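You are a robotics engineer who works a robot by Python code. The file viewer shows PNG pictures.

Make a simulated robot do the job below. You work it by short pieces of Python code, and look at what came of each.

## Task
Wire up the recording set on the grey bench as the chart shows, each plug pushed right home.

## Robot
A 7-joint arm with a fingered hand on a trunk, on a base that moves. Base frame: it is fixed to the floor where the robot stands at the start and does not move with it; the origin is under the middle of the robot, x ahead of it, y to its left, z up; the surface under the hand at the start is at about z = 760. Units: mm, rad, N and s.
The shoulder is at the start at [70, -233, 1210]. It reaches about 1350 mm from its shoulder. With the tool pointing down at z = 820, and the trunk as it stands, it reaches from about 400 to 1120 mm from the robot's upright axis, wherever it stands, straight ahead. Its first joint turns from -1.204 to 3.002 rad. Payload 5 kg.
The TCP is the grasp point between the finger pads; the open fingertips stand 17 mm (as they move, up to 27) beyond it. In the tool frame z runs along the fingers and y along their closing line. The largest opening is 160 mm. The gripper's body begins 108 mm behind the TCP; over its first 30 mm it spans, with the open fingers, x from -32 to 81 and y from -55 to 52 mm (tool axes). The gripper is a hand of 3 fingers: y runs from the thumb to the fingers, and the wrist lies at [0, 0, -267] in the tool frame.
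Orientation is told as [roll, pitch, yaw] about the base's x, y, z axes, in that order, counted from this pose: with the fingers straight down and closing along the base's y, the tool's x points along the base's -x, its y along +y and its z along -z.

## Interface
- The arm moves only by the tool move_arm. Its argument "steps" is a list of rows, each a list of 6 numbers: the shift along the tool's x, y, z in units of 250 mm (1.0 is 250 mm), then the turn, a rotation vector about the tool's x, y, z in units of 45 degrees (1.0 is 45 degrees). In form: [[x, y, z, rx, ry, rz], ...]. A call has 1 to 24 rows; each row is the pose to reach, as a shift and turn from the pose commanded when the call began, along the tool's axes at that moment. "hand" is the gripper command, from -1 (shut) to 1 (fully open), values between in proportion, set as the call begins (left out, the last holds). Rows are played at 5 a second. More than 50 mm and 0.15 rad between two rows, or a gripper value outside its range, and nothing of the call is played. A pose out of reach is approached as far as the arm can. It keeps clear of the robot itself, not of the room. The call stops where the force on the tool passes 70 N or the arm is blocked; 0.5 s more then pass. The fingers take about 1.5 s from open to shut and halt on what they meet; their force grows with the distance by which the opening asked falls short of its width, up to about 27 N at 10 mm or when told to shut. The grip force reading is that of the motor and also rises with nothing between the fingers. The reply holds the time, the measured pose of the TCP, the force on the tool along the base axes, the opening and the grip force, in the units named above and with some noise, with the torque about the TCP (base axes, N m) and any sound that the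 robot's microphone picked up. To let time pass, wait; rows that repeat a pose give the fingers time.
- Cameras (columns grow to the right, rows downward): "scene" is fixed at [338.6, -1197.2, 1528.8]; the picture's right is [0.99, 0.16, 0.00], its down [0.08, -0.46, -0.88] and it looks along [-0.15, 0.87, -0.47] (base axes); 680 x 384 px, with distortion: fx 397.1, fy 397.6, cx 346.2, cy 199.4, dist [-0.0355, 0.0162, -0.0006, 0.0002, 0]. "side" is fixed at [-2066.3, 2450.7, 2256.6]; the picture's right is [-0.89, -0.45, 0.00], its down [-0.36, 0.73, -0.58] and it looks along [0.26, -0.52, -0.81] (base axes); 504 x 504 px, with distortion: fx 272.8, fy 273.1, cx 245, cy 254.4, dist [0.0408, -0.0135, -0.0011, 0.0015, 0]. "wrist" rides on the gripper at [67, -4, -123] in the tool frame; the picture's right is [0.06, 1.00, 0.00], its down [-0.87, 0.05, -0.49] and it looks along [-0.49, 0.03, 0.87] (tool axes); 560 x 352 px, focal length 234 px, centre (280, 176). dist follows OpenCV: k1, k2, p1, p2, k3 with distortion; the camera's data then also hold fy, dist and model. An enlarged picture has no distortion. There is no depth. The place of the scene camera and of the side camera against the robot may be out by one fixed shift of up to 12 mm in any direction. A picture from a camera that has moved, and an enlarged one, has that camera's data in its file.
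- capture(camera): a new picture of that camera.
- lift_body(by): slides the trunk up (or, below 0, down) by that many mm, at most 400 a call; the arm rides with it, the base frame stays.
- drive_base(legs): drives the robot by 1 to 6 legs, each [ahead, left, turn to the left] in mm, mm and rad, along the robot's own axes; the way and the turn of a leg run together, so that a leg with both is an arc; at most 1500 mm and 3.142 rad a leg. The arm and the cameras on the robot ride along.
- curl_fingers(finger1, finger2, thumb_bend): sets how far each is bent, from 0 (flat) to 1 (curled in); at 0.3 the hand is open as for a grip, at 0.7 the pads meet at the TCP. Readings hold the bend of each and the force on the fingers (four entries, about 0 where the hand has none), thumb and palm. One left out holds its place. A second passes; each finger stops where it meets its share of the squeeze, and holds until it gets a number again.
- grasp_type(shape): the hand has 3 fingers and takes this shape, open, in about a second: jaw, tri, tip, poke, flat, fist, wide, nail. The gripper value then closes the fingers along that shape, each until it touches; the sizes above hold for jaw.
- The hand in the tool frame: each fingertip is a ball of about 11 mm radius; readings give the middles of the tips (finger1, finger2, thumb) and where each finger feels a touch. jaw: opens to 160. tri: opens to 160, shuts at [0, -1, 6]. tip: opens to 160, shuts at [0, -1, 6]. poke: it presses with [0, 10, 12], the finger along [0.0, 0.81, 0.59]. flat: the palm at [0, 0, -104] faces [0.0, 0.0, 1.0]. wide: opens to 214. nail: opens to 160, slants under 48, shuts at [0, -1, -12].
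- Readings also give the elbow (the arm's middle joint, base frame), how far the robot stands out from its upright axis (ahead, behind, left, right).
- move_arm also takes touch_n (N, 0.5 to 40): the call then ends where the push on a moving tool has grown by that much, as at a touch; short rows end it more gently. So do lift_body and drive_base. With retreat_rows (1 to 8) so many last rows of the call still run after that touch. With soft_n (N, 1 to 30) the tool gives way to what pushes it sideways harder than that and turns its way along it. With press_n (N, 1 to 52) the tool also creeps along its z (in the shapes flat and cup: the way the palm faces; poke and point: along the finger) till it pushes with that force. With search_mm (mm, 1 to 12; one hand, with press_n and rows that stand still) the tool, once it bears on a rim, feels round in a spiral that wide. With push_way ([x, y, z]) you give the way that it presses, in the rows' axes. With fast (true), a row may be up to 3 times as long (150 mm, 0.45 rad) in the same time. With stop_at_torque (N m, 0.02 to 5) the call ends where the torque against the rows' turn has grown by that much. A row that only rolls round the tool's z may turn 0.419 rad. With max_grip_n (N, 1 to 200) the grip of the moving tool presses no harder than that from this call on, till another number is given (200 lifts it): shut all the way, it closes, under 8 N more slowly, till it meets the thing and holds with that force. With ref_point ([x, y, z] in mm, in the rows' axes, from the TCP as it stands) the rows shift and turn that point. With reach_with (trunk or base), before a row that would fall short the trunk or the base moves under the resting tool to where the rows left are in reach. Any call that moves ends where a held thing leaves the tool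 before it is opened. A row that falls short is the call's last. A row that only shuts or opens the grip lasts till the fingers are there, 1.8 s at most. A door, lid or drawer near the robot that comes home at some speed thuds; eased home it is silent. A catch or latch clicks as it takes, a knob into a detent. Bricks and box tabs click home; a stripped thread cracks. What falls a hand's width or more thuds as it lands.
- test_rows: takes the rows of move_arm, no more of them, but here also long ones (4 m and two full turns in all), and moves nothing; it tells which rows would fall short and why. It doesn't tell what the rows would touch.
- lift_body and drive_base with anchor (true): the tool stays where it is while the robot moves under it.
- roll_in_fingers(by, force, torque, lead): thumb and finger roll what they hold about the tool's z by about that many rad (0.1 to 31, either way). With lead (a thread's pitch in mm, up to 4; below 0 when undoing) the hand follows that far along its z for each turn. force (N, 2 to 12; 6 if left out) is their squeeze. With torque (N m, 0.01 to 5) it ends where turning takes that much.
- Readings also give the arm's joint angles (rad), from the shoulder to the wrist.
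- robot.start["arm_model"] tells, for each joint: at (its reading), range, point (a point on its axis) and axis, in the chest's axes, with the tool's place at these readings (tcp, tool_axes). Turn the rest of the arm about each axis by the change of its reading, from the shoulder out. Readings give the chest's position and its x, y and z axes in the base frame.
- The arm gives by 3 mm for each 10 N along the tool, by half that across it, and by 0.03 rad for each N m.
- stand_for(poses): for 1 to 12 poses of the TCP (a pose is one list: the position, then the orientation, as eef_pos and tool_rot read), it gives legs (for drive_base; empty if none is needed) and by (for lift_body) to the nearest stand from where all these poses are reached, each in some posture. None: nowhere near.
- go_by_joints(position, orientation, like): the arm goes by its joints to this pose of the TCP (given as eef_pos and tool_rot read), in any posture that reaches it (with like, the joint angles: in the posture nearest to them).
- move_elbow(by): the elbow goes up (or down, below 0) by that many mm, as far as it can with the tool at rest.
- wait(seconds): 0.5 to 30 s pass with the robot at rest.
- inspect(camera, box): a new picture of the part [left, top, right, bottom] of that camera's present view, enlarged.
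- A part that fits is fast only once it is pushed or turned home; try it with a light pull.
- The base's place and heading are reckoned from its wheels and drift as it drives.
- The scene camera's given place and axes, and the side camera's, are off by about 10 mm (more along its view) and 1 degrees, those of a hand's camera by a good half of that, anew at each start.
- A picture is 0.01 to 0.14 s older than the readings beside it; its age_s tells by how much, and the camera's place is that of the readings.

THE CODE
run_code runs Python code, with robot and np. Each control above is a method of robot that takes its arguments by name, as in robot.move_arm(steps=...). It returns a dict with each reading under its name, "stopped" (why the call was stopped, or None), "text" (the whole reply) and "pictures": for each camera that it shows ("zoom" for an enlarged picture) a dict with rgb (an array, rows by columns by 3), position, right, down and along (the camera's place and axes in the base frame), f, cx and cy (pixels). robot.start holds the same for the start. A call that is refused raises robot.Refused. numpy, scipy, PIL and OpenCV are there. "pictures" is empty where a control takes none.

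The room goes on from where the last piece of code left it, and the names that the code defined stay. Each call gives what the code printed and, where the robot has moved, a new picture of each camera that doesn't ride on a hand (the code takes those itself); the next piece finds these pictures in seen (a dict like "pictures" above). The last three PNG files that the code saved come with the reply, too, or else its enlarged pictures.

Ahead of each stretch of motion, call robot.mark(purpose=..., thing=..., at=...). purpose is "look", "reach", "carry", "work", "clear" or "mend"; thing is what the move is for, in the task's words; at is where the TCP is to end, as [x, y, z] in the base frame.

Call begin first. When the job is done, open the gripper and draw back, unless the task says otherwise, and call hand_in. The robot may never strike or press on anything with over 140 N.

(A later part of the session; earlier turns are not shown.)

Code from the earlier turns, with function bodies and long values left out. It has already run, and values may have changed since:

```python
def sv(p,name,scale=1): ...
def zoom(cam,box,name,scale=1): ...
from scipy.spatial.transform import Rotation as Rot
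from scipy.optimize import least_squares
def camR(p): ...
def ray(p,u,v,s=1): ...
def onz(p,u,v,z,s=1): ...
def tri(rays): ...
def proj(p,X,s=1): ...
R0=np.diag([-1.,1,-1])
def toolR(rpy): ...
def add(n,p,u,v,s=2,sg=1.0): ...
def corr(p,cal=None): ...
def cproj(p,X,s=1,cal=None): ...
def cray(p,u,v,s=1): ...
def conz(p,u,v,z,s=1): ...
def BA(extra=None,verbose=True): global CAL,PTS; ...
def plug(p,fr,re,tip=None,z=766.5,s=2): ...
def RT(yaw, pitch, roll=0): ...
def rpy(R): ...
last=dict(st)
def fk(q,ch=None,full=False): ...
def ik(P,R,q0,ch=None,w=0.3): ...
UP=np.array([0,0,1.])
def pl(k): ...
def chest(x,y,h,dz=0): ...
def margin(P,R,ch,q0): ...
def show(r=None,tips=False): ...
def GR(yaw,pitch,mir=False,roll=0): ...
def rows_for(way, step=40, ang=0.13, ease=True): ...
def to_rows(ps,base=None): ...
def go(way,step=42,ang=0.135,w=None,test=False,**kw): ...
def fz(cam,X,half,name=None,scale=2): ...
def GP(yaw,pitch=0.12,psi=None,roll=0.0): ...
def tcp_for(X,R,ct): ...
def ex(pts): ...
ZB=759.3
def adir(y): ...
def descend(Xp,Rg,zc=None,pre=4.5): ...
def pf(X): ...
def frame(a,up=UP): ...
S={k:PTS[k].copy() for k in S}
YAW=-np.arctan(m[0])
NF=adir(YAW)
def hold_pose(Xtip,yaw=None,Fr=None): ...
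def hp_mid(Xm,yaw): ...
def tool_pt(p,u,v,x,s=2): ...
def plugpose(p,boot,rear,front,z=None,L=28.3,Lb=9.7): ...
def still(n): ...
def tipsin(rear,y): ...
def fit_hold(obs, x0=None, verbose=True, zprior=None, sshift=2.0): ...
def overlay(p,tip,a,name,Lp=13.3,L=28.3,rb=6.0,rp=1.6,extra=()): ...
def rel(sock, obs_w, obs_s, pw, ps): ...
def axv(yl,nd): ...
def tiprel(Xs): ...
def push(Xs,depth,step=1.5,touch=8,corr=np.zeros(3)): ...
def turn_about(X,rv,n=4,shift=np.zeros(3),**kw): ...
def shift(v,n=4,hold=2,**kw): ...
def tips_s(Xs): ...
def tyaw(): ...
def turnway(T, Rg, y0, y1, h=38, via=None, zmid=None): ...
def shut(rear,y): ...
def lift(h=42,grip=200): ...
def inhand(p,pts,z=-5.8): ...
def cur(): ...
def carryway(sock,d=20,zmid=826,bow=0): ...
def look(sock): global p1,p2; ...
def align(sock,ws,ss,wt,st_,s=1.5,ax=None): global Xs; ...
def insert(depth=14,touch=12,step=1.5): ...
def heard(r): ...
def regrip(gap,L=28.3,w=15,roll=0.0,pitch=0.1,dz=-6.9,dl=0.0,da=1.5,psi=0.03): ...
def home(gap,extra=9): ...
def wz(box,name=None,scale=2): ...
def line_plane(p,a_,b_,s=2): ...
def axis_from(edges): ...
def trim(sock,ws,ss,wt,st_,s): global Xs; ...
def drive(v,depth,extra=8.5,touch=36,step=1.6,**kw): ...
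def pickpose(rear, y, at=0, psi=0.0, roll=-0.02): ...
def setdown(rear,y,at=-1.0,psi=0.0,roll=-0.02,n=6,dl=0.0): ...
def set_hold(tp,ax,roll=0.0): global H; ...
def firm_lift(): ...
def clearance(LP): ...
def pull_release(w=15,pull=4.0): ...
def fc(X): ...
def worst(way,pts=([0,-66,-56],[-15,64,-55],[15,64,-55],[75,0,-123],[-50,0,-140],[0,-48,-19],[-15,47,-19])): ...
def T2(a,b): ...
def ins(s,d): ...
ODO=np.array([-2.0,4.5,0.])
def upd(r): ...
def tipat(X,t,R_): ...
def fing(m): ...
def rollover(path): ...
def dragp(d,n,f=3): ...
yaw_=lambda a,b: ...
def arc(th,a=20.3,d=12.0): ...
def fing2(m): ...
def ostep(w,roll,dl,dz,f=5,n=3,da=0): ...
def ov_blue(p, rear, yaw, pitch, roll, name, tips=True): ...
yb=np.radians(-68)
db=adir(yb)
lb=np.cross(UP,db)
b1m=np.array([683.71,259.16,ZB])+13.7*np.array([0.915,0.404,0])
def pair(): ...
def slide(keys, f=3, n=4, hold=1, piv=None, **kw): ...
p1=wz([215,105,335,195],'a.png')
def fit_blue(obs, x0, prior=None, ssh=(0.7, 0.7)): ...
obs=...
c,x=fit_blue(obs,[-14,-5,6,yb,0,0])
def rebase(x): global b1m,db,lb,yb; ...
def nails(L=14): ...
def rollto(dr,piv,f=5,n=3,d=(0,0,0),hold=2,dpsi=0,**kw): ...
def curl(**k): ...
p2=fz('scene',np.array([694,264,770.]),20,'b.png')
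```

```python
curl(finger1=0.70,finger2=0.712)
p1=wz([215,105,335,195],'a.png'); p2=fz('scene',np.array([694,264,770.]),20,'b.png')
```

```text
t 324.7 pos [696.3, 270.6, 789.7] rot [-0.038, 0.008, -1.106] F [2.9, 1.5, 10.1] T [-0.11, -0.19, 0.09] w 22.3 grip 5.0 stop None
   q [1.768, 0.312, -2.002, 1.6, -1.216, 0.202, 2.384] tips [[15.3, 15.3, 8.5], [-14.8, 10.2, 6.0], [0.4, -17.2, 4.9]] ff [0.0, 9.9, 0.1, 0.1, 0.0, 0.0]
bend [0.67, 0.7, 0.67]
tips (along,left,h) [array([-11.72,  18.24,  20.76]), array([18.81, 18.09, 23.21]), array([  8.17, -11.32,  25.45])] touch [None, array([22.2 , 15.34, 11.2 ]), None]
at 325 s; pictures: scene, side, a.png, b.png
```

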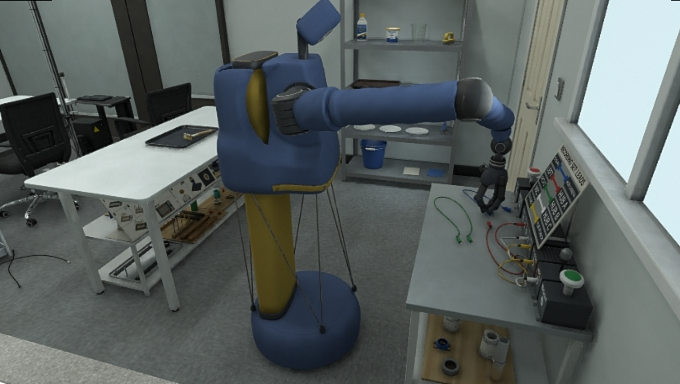

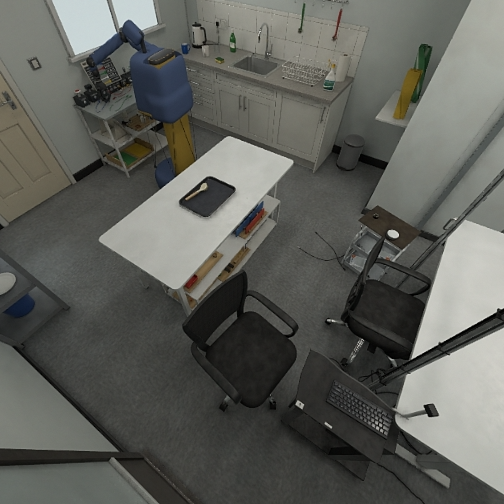

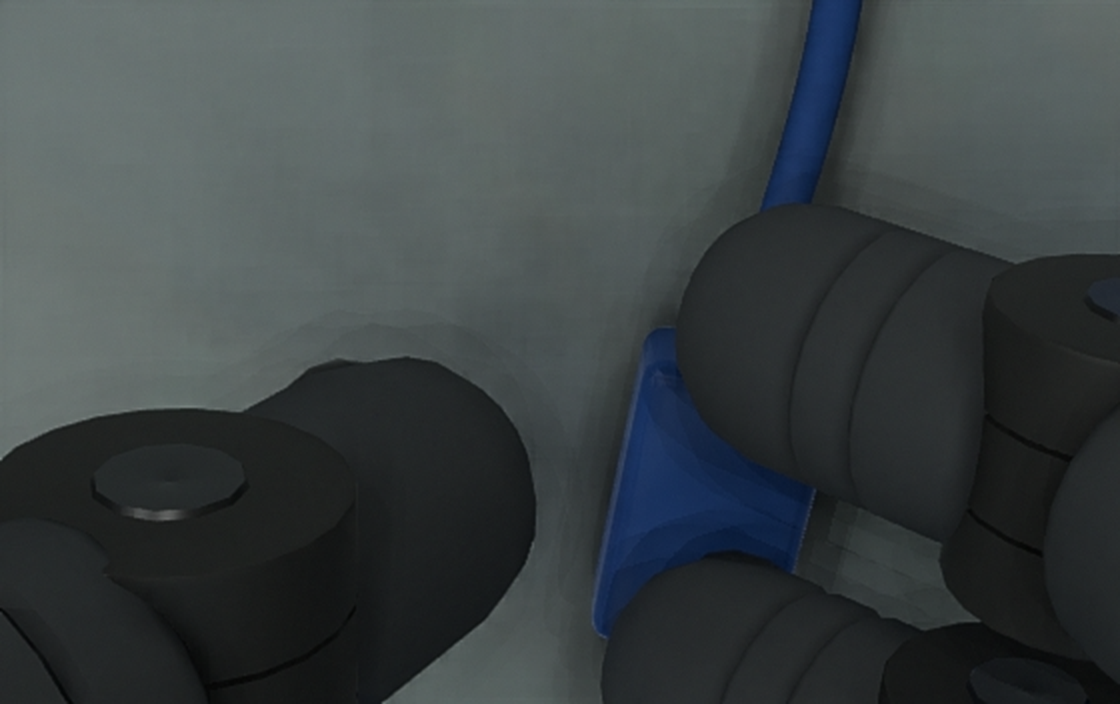

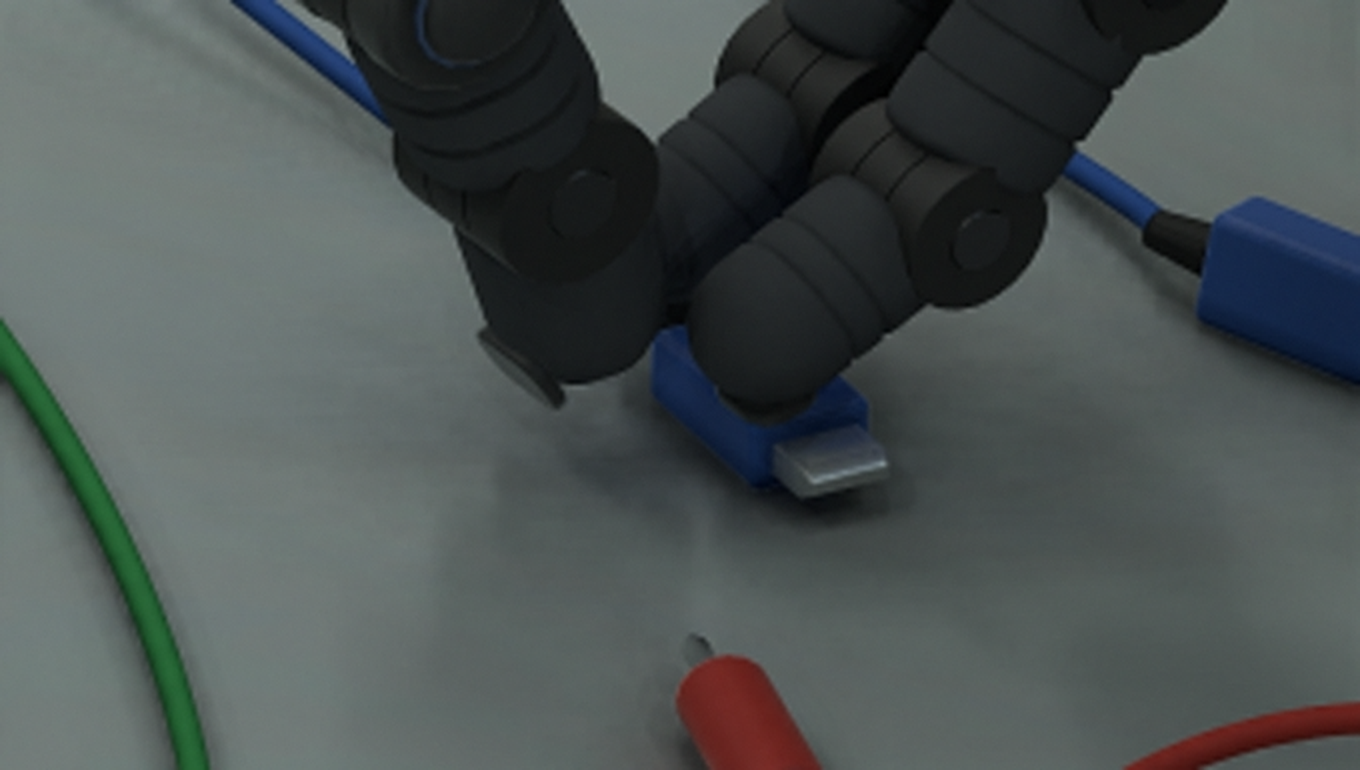

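```python
obs=[(p2,810,474,(36.5,-6.3,2.2)),(p2,887,461,(36.5,6.3,2.2)),(p2,803,498,(36.5,-6.3,-2.2)),(p2,777,443,(28,-6.3,2.2)),(p2,659,335,(0,-7.6,4.6)),(p2,866,405,(28,7.6,4.6)),(p2,755,486,(28,-7.6,-4.6)),(p2,654,386,(0,-7.6,-4.6)),(p1,650,331,(0,-7.5,-4.5)),(p1,655,368,(0,-7.5,4.5)),(p1,601,632,(28,-7.5,4.5))]
c,x=fit_blue(obs,[0,14,6,yb,0,0])
ov_blue(p1,c,x[3],x[4],x[5],'a.png'); ov_blue(p2,c+camR(p2)@np.array([x[6],x[7],0]),x[3],x[4],x[5],'b.png')
rebase(x); fing2(b1m); nails(12.6); print(last['text'])
```

```text
rear [-1.68 14.45  6.96] yaw,pitch,roll [-70.12  -0.49   3.13] shift [-0.06 -0.34] res [-1.08 -0.5   2.24 -0.83 -0.16  0.97 -1.29 -0.38 -0.75 -1.81  1.7   1.45  0.74  0.6  -1.36  0.83  1.68 -1.12 -0.26 -0.92 -1.4   1.96 -0.08 -0.49]
tips (along,left,h) [array([-9.87,  4.2 , 20.76]), array([20.63,  2.78, 23.21]), array([  8.76, -26.16,  25.45])] touch [None, array([23.89, -0.11, 11.2 ]), None]
nails [array([-9.92,  3.72,  8.17]), array([20.58,  2.3 , 10.62]), array([  8.72, -26.64,  12.86])]
t: 324.7
eef_pos: [696.3, 270.6, 789.7]
tool_rot: [-0.038, 0.008, -1.106]
wrist_force: [2.9, 1.5, 10.1]
mean force: [-1.2, -0.36, 5.3]
ft_torque: [-0.11, -0.19, 0.09]
width: 22.3
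gripper_force: 5.0
shape: fingers
bend: [0.67, 0.7, 0.67]
finger forces: [0.0, 9.9, 0.1, 0.1, 0.0, 0.0]
fingertips: [[15.3, 15.3, 8.5], [-14.8, 10.2, 6.0], [0.4, -17.2, 4.9]]
touch: [-, [-17.8, 7.4, 18.1], -]
joint angles: [1.768, 0.312, -2.002, 1.6, -1.216, 0.202, 2.384]
elbow: [509.8, -76.1, 1297.7]
trunk travel left (down, up): [-599.0, 341.0]
robot x, y, heading: [-95.7, 291.1, 0.001]
stands out: [865.0, 280.0, 280.0, 468.0]
chest position: [-91.4, 291.4, 1207.3]
chest axes: [[1.0, 0.0018, -0.0047], [-0.0018, 1.0, 0.0024], [0.0047, -0.0024, 1.0]]
at 325 s; pictures: a.png, b.png
```

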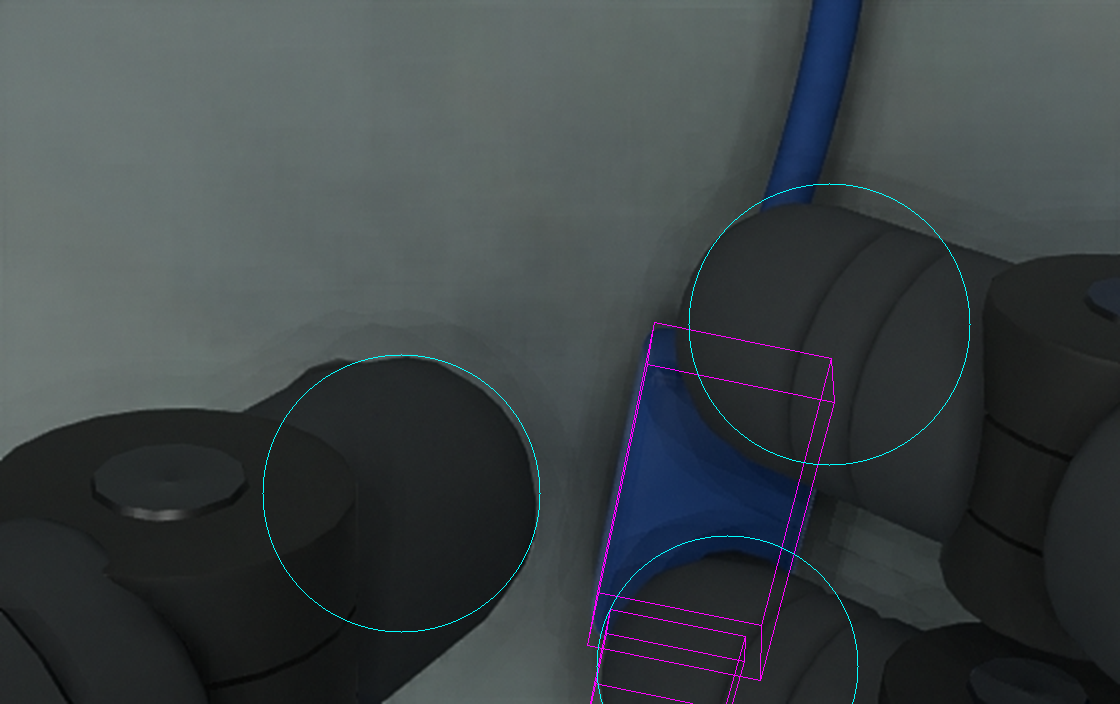

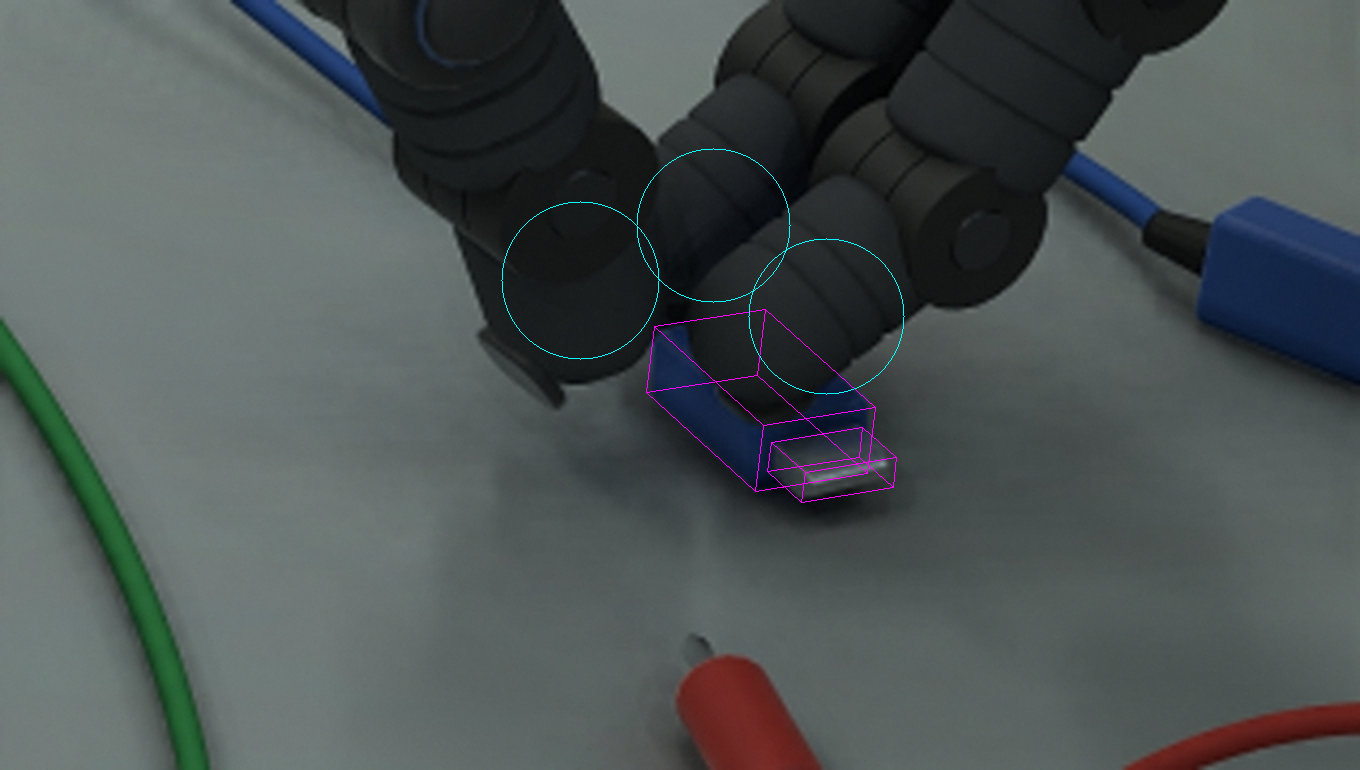

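```python
for i in range(2):
    upd(robot.wait(seconds=0.5)); show(); print(last['bend']); fing2(b1m)
p1=wz([215,105,335,195],'a.png'); p2=fz('scene',np.array([694,264,770.]),20,'b.png')
```

```text
t 325.8 pos [694.8, 270.1, 784.1] rot [-0.04, 0.012, -1.107] F [-0.8, -0.7, -0.3] T [0.01, -0.01, 0.02] w 18.8 grip 0.0 stop None
   q [1.765, 0.314, -2.004, 1.6, -1.213, 0.204, 2.384] tips [[14.8, 12.7, 7.2], [-15.3, 12.7, 4.7], [0.4, -17.2, 4.9]] ff [0.0, 0.0, 0.0, 0.0, 0.1, 0.0]
[0.69, 0.69, 0.67]
tips (along,left,h) [array([-9.49,  0.88, 18.07]), array([20.42,  4.51, 20.19]), array([  8.35, -27.01,  21.39])] touch []
t 326.4 pos [694.7, 270.1, 784.2] rot [-0.04, 0.012, -1.107] F [-0.1, 0.1, 0.0] T [-0.03, -0.04, 0.02] w 18.0 grip 0.1 stop None
   q [1.765, 0.314, -2.004, 1.6, -1.213, 0.204, 2.384] tips [[15.1, 11.4, 7.5], [-15.2, 8.7, 5.0], [0.4, -17.2, 4.9]] ff [0.0, 0.0, 0.0, 0.0, 0.0, 0.0]
[0.7, 0.71, 0.67]
tips (along,left,h) [array([-9.65, -0.51, 17.88]), array([20.78,  0.47, 20.11]), array([  8.34, -27.05,  21.44])] touch []
at 326 s; pictures: scene, side, a.png, b.png
```

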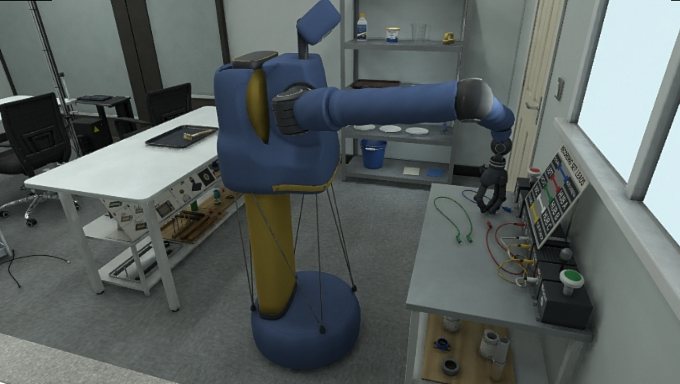

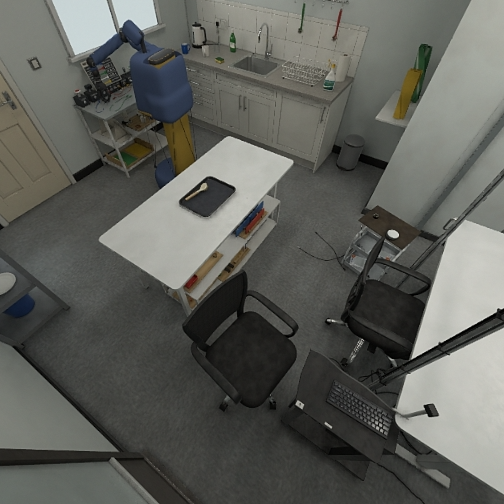

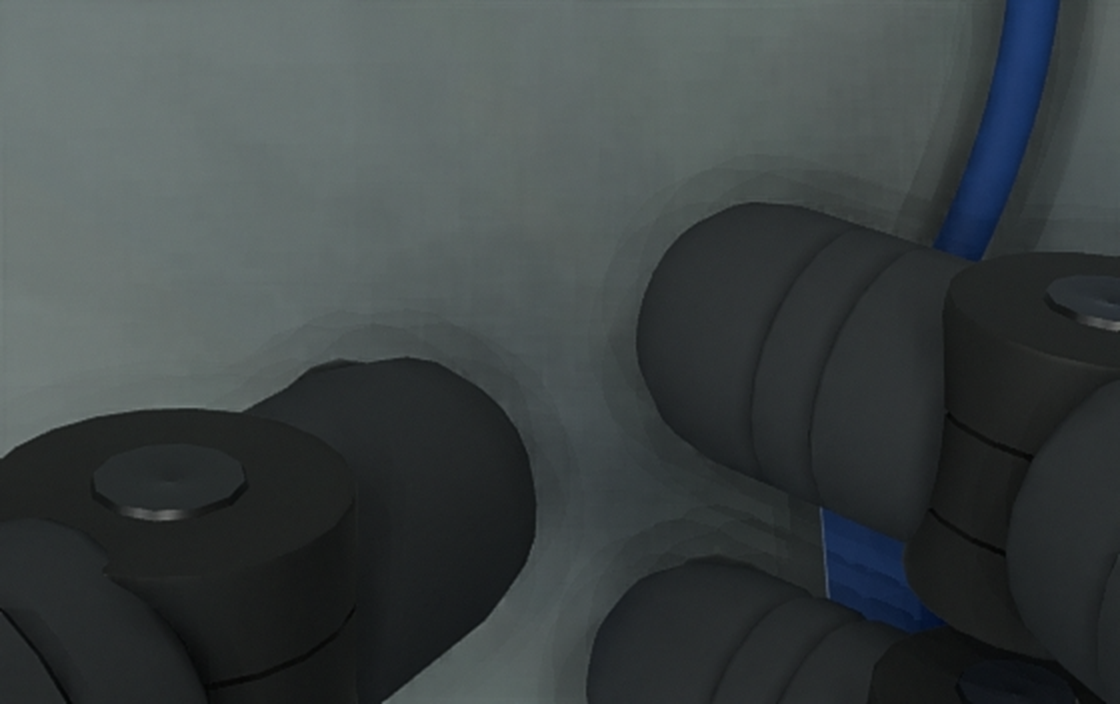

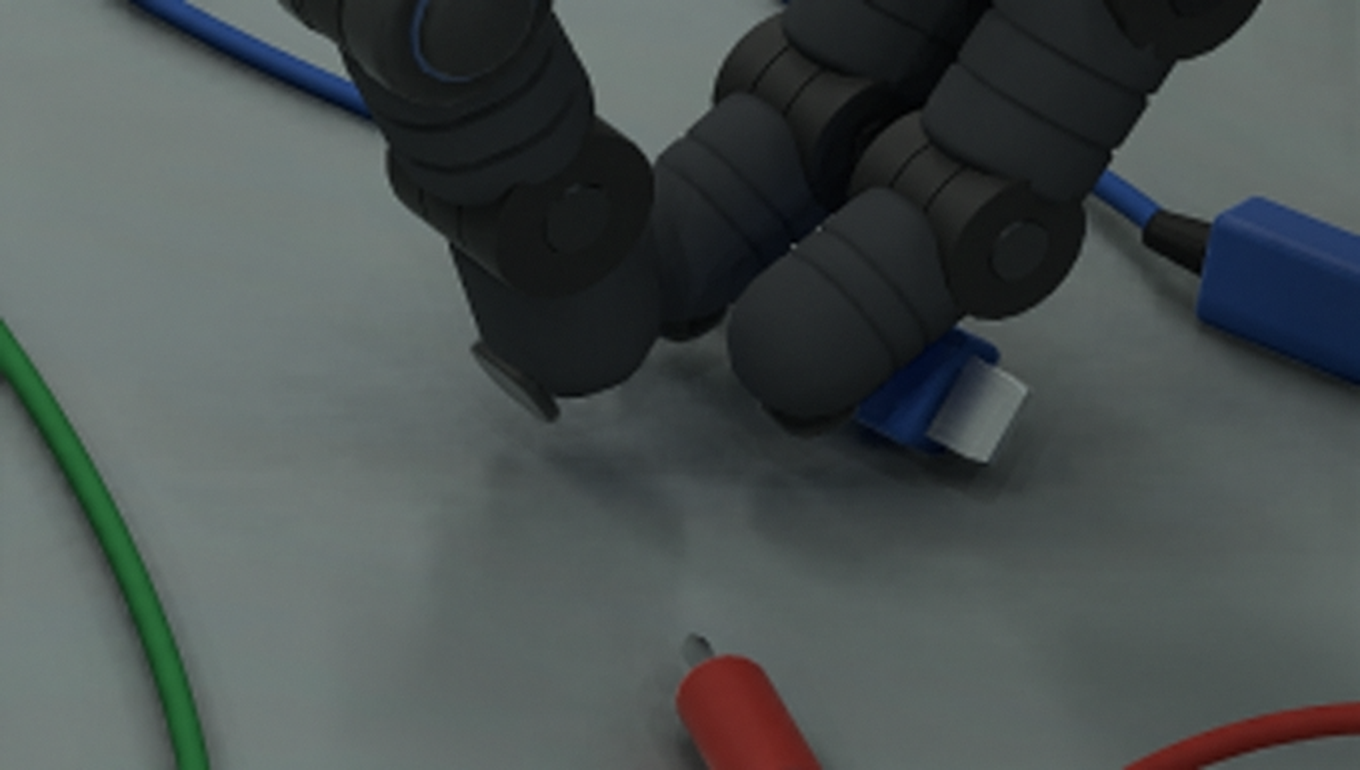

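```python
P,R=cur()
robot.mark(purpose='mend',thing='blue plug',at=[700,272,822])
go([(P+[0,0,14],R),(np.array([700,272,822.]),GP(np.radians(-66),0,psi=0,roll=0))],step=20)
upd(robot.grasp_type(shape='tip')); show()
p2=fz('scene',np.array([715,272,770.]),30,'b.png'); p1=wz([215,105,365,215],'a.png')
```

```text
t 327.3 pos [702.0, 266.4, 822.9] rot [-0.001, -0.002, -1.149] F [-0.6, 0.0, -0.2] T [-0.01, 0.01, 0.01] w 17.8 grip 0.0 stop None
   q [1.799, 0.339, -1.972, 1.632, -1.239, 0.192, 2.431] tips [[15.1, 11.4, 7.5], [-15.2, 8.7, 5.0], [0.4, -17.2, 4.9]] ff [0.0, 0.0, 0.0, 0.1, 0.0, 0.0]
t 328.2 pos [701.9, 266.6, 822.8] rot [-0.001, -0.002, -1.147] F [0.4, -0.5, 1.0] T [-0.01, -0.03, -0.02] w 159.4 grip 0.0 stop None
   q [1.799, 0.339, -1.972, 1.632, -1.239, 0.192, 2.431] tips [[14.9, 86.7, 9.0], [-14.2, 82.8, 9.5], [-0.1, -90.1, 5.3]] ff [0.1, 0.1, 0.1, 0.0, 0.1, 0.1]
at 328 s; pictures: scene, side, b.png, a.png
```

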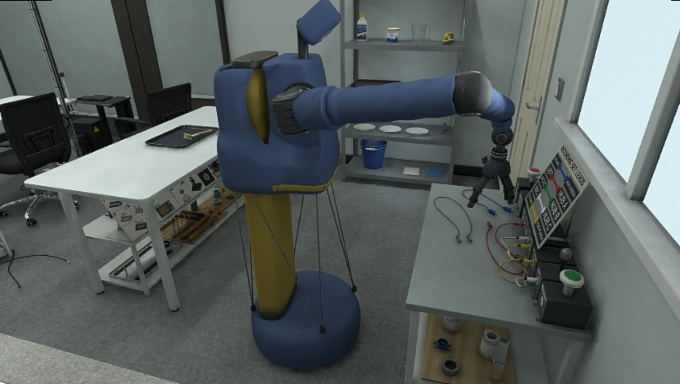

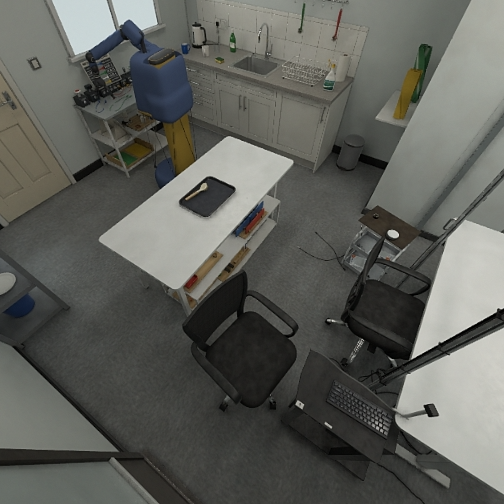

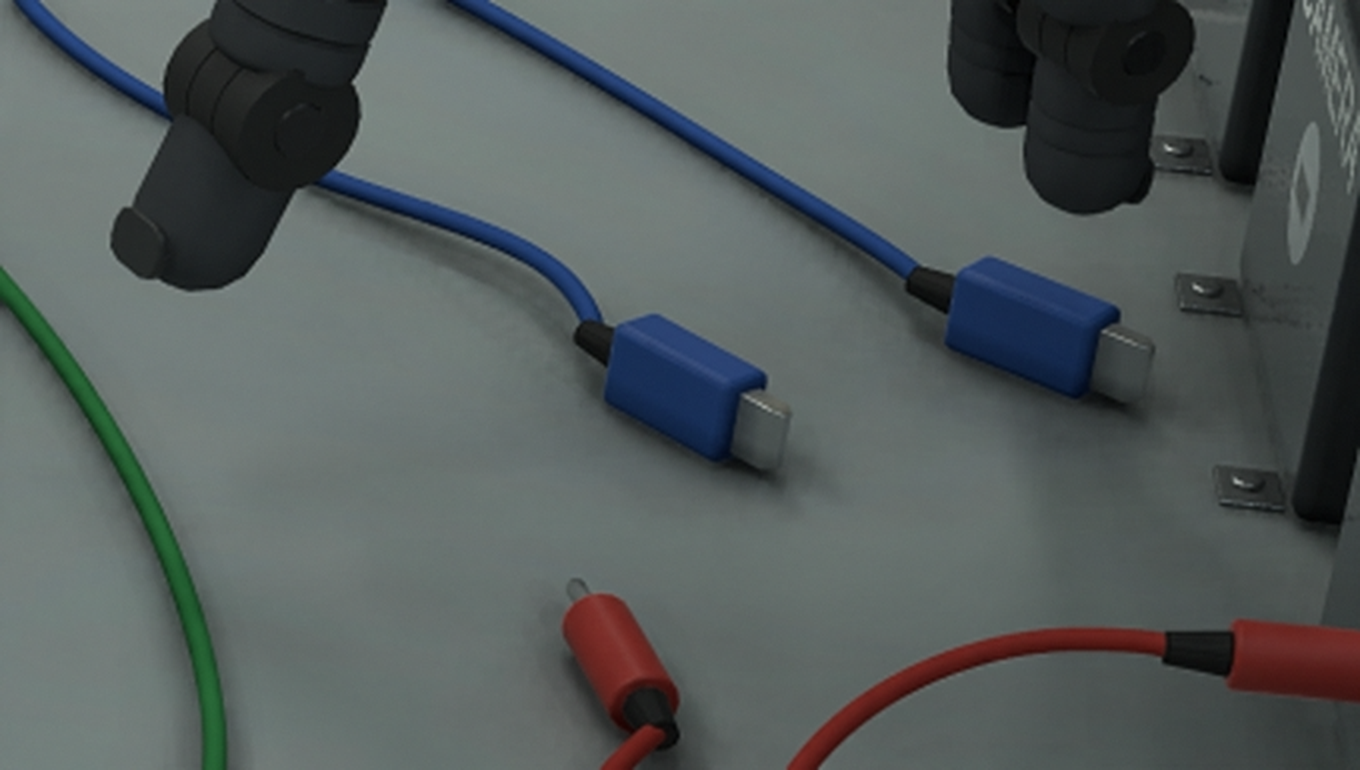

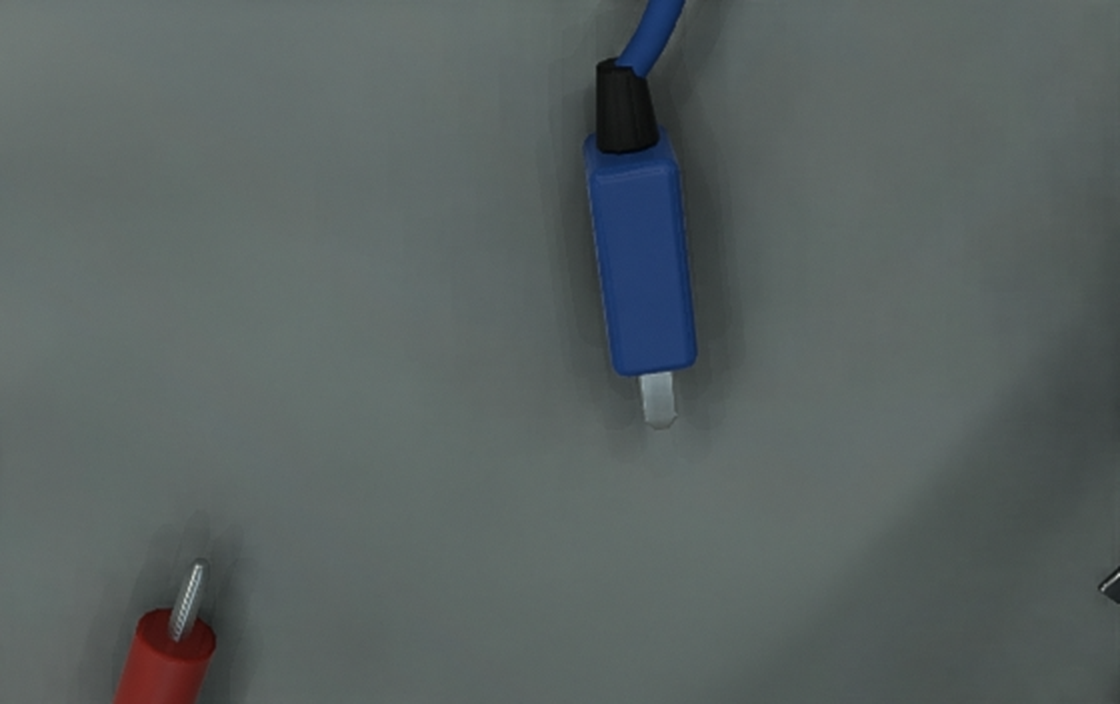

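```python
r_=conz(p1,634,174,ZB+16.7,2); f_=conz(p1,656,372,ZB+16.7,2); print(r_,f_,np.linalg.norm(f_-r_),yaw_(r_,f_))
yb=np.radians(yaw_(r_,f_)); db=adir(yb); lb=np.cross(UP,db); b1m=(r_+f_)/2-14*db; b1m[2]=ZB
Rg=GP(yb,0,psi=0,roll=0.0)
T=b1m+12*db+8*lb+[0,0,29.6+6+9]
robot.mark(purpose='reach',thing='blue plug',at=list(T))
P,R=cur(); ps=rows_for([(T,Rg)],step=5)
upd(robot.move_arm(steps=to_rows(ps+[ps[-1]]*2),hand=-1,max_grip_n=9)); show(); fing2(b1m)
p2=fz('scene',np.array([715,272,780.]),24,'b.png'); p1=wz([215,105,365,215],'a.png')
```

```text
[708.19 286.54 776.  ] [723.92 265.41 776.  ] 26.345073775419294 -53.34343805015521
t 330.5 pos [725.1, 280.1, 803.0] rot [-0.003, -0.004, -0.937] F [-0.8, -0.6, -0.1] T [0.01, 0.0, 0.03] w 110.6 grip 0.1 stop None
   q [1.789, 0.288, -2.018, 1.555, -1.196, 0.209, 2.199] tips [[15.3, 61.3, 6.0], [-14.9, 65.2, 7.6], [-0.4, -68.4, 5.0]] ff [0.0, 0.0, 0.0, 0.1, 0.0, 0.0]
tips (along,left,h) [array([-3.87, 71.93, 37.45]), array([26.36, 75.66, 35.93]), array([ 11.12, -57.84,  38.96])] touch []
at 331 s; pictures: scene, side, b.png, a.png
```

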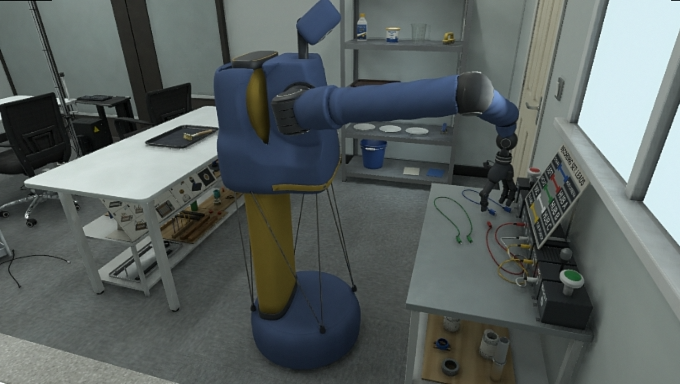

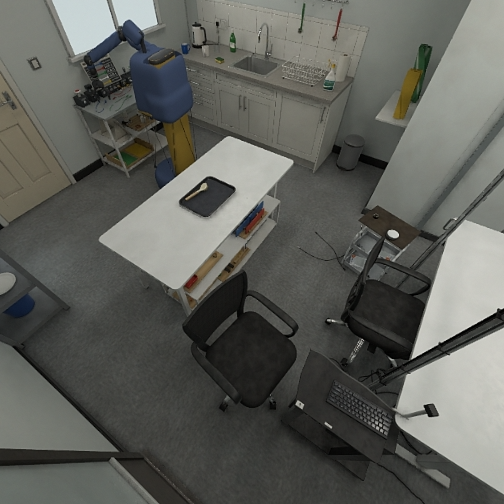

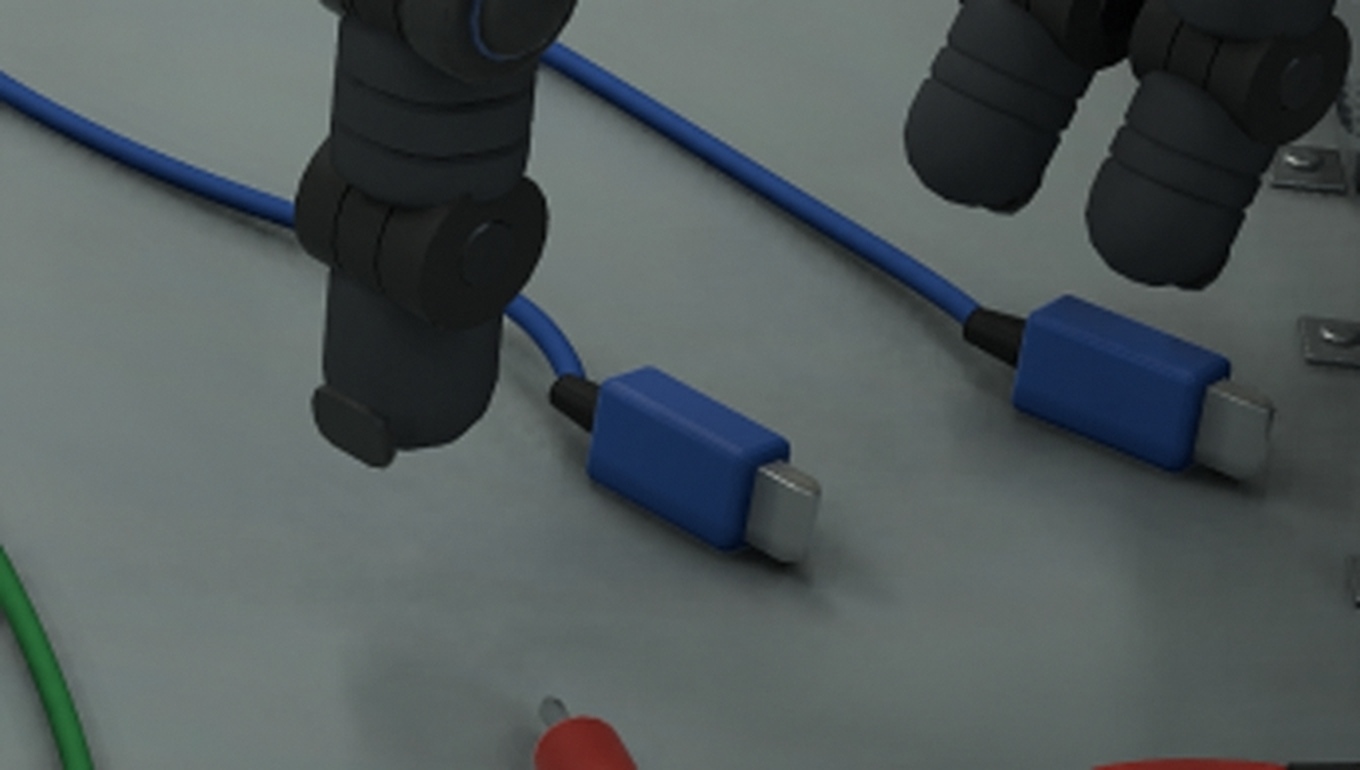

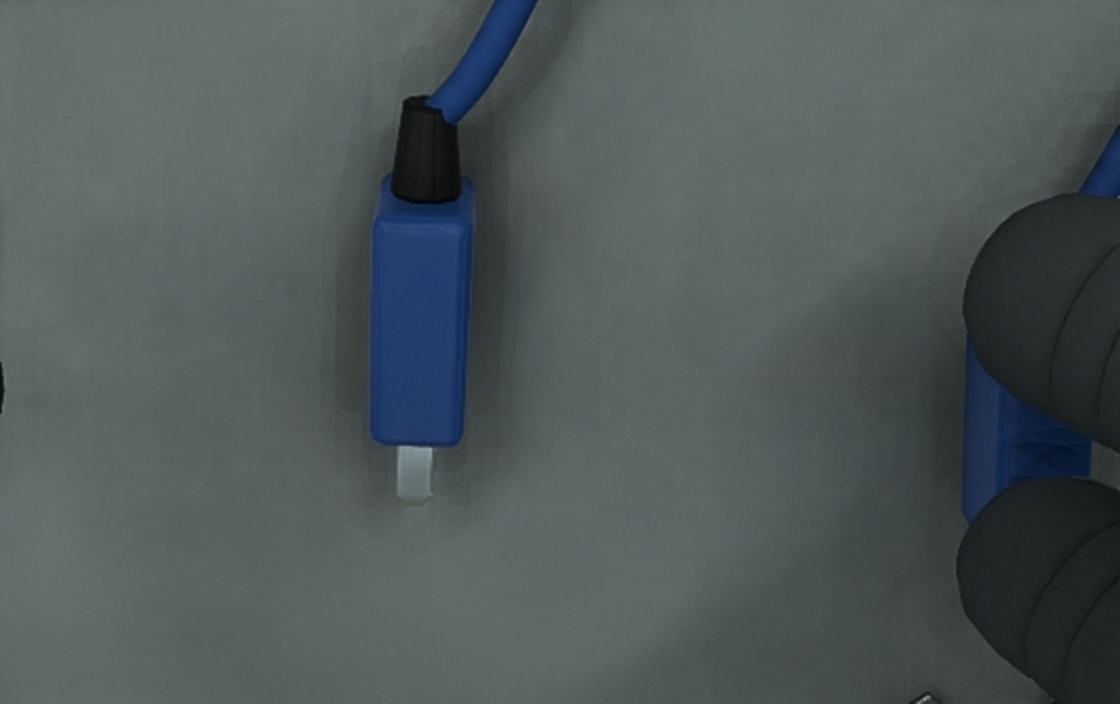

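```python
upd(robot.move_arm(steps=still(5),hand=-0.9)); show()
upd(robot.move_arm(steps=still(3),hand=-1)); show(); fing2(b1m)
p2=fz('scene',np.array([715,272,785.]),24,'b.png'); p1=wz([215,105,365,215],'a.png')
```

```text
t 334.9 pos [724.8, 277.9, 801.9] rot [-0.003, -0.004, -0.937] F [-1.1, -0.9, -0.5] T [-0.01, -0.02, 0.01] w 9.5 grip 0.0 stop None
   q [1.789, 0.288, -2.018, 1.552, -1.196, 0.209, 2.197] tips [[14.8, 14.2, 6.2], [-15.6, 14.7, 6.2], [-0.6, -16.9, 4.4]] ff [0.0, 0.0, 0.0, 0.0, 0.1, 0.0]
t 336.0 pos [724.8, 277.9, 801.9] rot [-0.003, -0.004, -0.937] F [-0.8, 0.6, -0.3] T [0.0, 0.02, 0.01] w 0.0 grip 9.0 stop None
   q [1.789, 0.288, -2.018, 1.552, -1.196, 0.209, 2.197] tips [[14.9, 6.1, 4.5], [-14.6, 4.7, 5.2], [-0.2, -6.8, 3.2]] ff [0.0, 0.0, 0.1, 0.0, 0.0, 0.1]
tips (along,left,h) [array([-2.91, 16.14, 38.45]), array([26.59, 14.58, 37.84]), array([12.12,  3.16, 39.84])] touch []
at 336 s; pictures: scene, side, b.png, a.png
```

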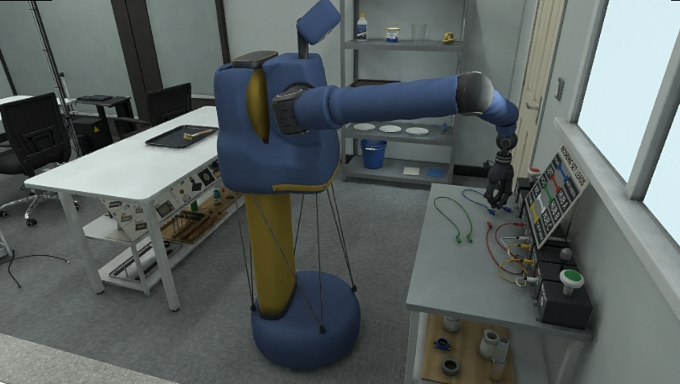

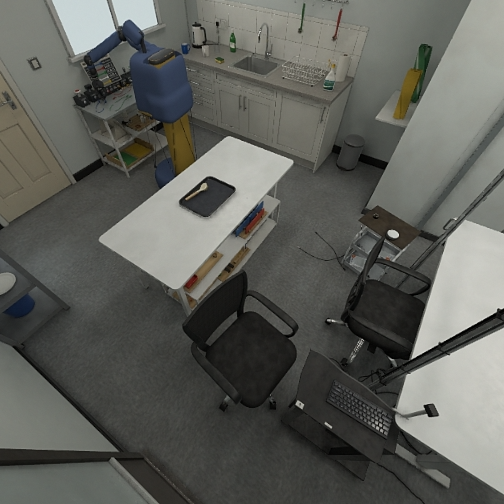

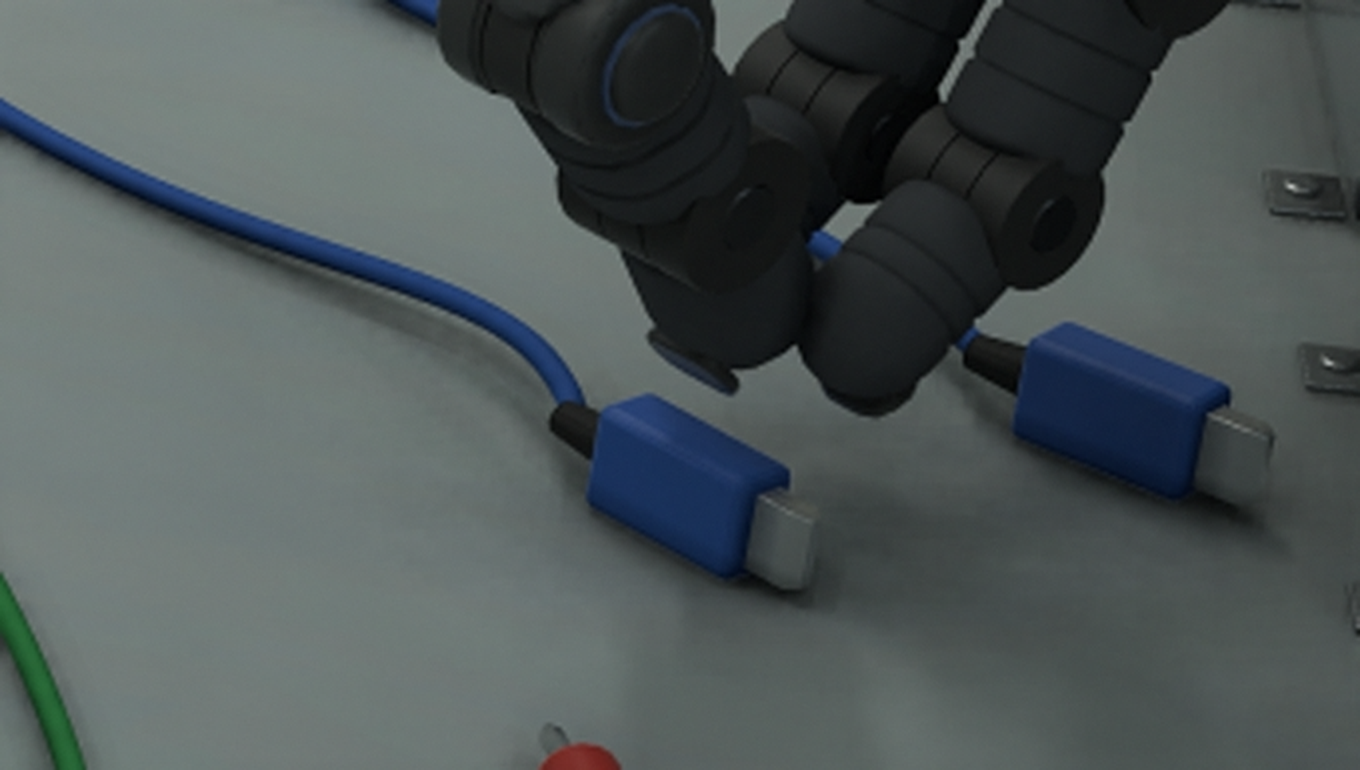

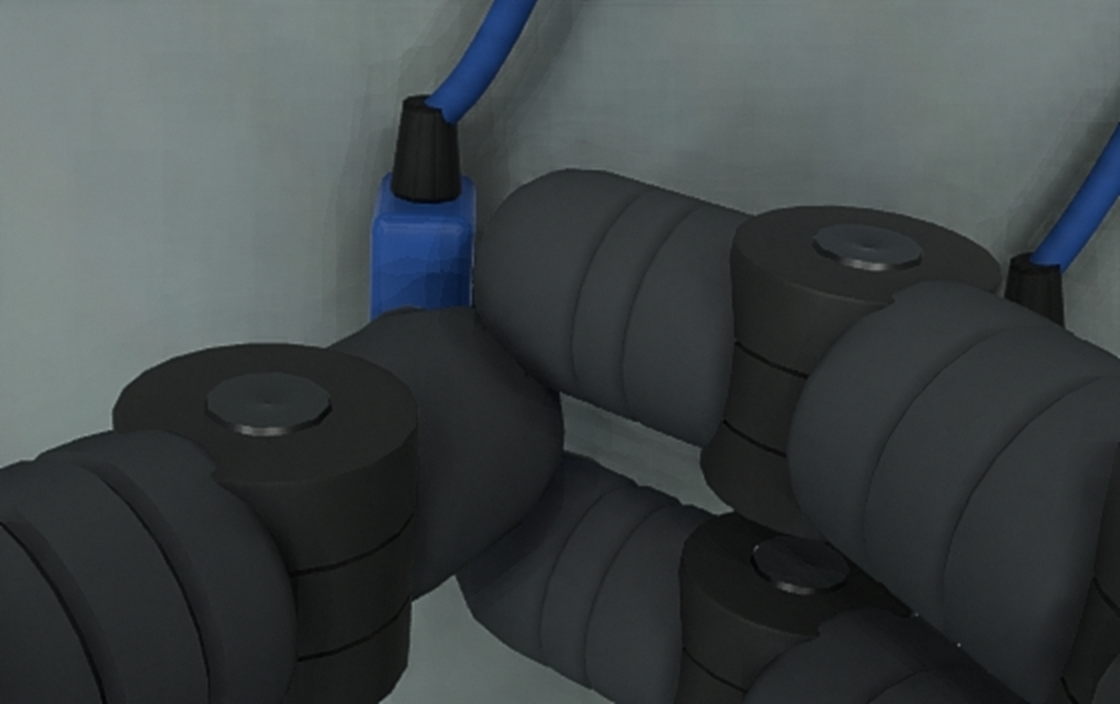

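```python
def pinch_frame(tf,tt,lam):
    n=np.array(tf,float)-np.array(tt,float); n/=np.linalg.norm(n); a=np.array([-1.,0,0]); a-=n*(a@n); a/=np.linalg.norm(a)
    v=np.cross(n,a); v*=np.sign(v[2]); a=a*np.cos(lam)+v*np.sin(lam)
    return np.array([a,n,np.cross(a,n)]).T,(np.array(tf)+np.array(tt))/2      # columns: along, left, up (at the pick), in tool axes
Fp,cp=pinch_frame([-15,26,11],[0,-1,1],0.2); print(Fp,cp)
Fs=np.array([NF,-UP,np.cross(NF,-UP)]).T
Rs_=Fs@Fp.T; Rk=frame(db)@Fp.T
print('tool z at pick',Rk[:,2],'at socket',Rs_[:,2],'tool x at socket',Rs_[:,0])
for s in ['hCAM','CAM']:
    Pn=S[s]-20*NF-Rs_@cp
    go([(b1m+[0,0,20]-Rk@cp,Rk),(Pn-40*NF+[0,0,40],Rs_),(Pn,Rs_)],test=True)
print(robot.start['arm_model'])
```

```text
[[-0.87 -0.46 -0.18]
 [-0.49  0.83  0.25]
 [ 0.03  0.31 -0.95]] [-7.5 12.5  6. ]
tool z at pick [ 0.26  0.16 -0.95] at socket [-0.09 -0.95 -0.31] tool x at socket [-0.88 -0.06  0.46]
19 would fall short: row 14, 15, 16, 17, 18, 19 (row 14: joint 3, 5 at its end (1 is at the shoulder); short by 12.0 mm and 0.14 rad; the last pose is in reach with the trunk moved by 200.0 mm; with reach_with the robot looks for a place from which the rows are in reach)
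fingertips at the last pose, as now bent (base frame): [[770.0, 176.0, 819.0], [797.0, 178.0, 806.0], [789.0, 175.0, 823.0]]
19 would fall short: row 13, 14, 15, 16, 17, 18, 19 (row 13: joint 3, 5 at its end (1 is at the shoulder); short by 5.0 mm and 0.052 rad; no clear posture reaches the last pose from here; it does with the base 0.0 mm ahead and 300.0 to the left and the trunk moved by 150.0; with reach_with the robot looks for a place from which the rows are in reach)
fingertips at the last pose, as now bent (base frame): [[786.0, 300.0, 819.0], [813.0, 302.0, 806.0], [805.0, 299.0, 823.0]]
{'at': [2.06455, -0.04974, -1.77517, 1.63607, -1.30778, 0.47368, 1.69821], 'range': [[-1.15192, 2.96706], [-0.40143, 2.56563], [-2.56563, 2.56563], [0.03491, 2.51327], [-1.46608, 1.46608], [-2.00713, 2.00713], [-3.00197, 3.00197]], 'point': [[64.4, -144.4, 0.9], [64.4, -232.3, 1.0], [212.2, -223.9, 81.4], [559.2, -167.4, 261.5], [591.0, 249.4, 180.1], [634.3, 254.8, 96.6], [634.7, 254.7, 41.6]], 'axis': [[0.0, -1.0, 0.0007], [0.478, -0.0006, -0.8784], [0.8773, 0.0501, 0.4774], [-0.4769, 0.2033, 0.8551], [0.879, 0.1137, 0.4632], [-0.127, 0.9919, -0.0025], [0.0081, -0.0015, -1.0]], 'slides': [False, False, False, False, False, False, False], 'tcp': [636.4, 254.4, -170.1], 'tool_axes': [[-1.0, 0.0, -0.0081], [0.0, 1.0, -0.0015], [0.0081, -0.0015, -1.0]]}
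at 336 s; pictures: scene, side
```

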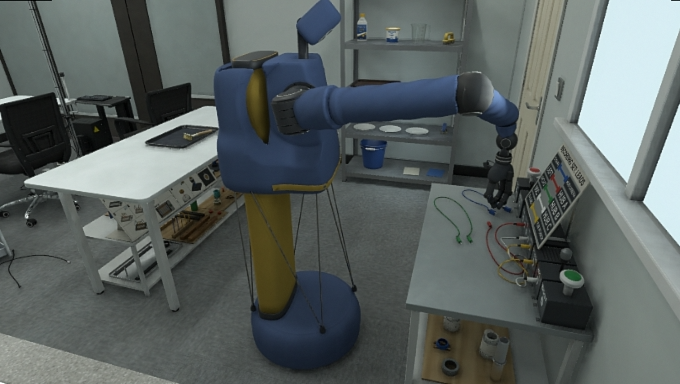

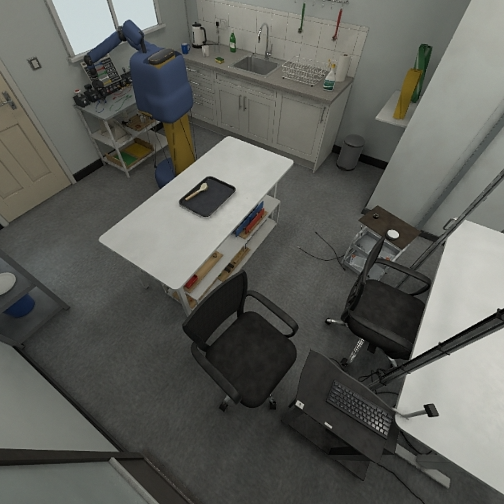

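```python
def pinch_frame(tf,tt,lean):
    n=np.array(tf,float)-np.array(tt,float); n/=np.linalg.norm(n); z=np.array([0,0,1.]); v=z-n*(z@n); s=np.linalg.norm(v); v/=s
    a=np.cross(v,n); a*=np.sign(-a[0]); lam=np.arcsin(lean/s); a=a*np.cos(lam)+v*np.sin(lam)
    return np.array([a,n,np.cross(a,n)]).T,(np.array(tf)+np.array(tt))/2
for lean in (0.1,0.25,0.4):
    Fp,cp=pinch_frame([-15,26,11],[0,-1,1],lean); Rs_=Fs@Fp.T; Rk=frame(db)@Fp.T
    def ps_(P,R): 
        return [float(v) for v in np.r_[P-ODO,Rot.from_matrix(R@R0.T).as_euler('xyz')]]
    for s in ['hCAM','CAM']:
        r=robot.stand_for(poses=[ps_(b1m+[0,0,12]-Rk@cp,Rk),ps_(S[s]-20*NF-Rs_@cp,Rs_),ps_(S[s]-30*NF,GP(YAW,0.1,psi=0))]); print(lean,s,r['text'] if 'text' in r else r)
```

```text
0.1 hCAM legs: [[0.0, 0.0, 0.524]]
by: 0.0
0.1 CAM legs: [[0.0, 75.0, 0.0], [0.0, 0.0, 0.524]]
by: 0.0
0.25 hCAM legs: [[0.0, 0.0, 0.524]]
by: 100.0
0.25 CAM legs: [[0.0, 150.0, 0.0], [0.0, 0.0, 0.524]]
by: 0.0
0.4 hCAM legs: [[-75.0, 0.0, 0.0], [0.0, 0.0, 0.524]]
by: 0.0
0.4 CAM legs: [[-75.0, 75.0, 0.0], [0.0, 0.0, 0.524]]
by: 0.0
at 336 s; pictures: scene, side
```

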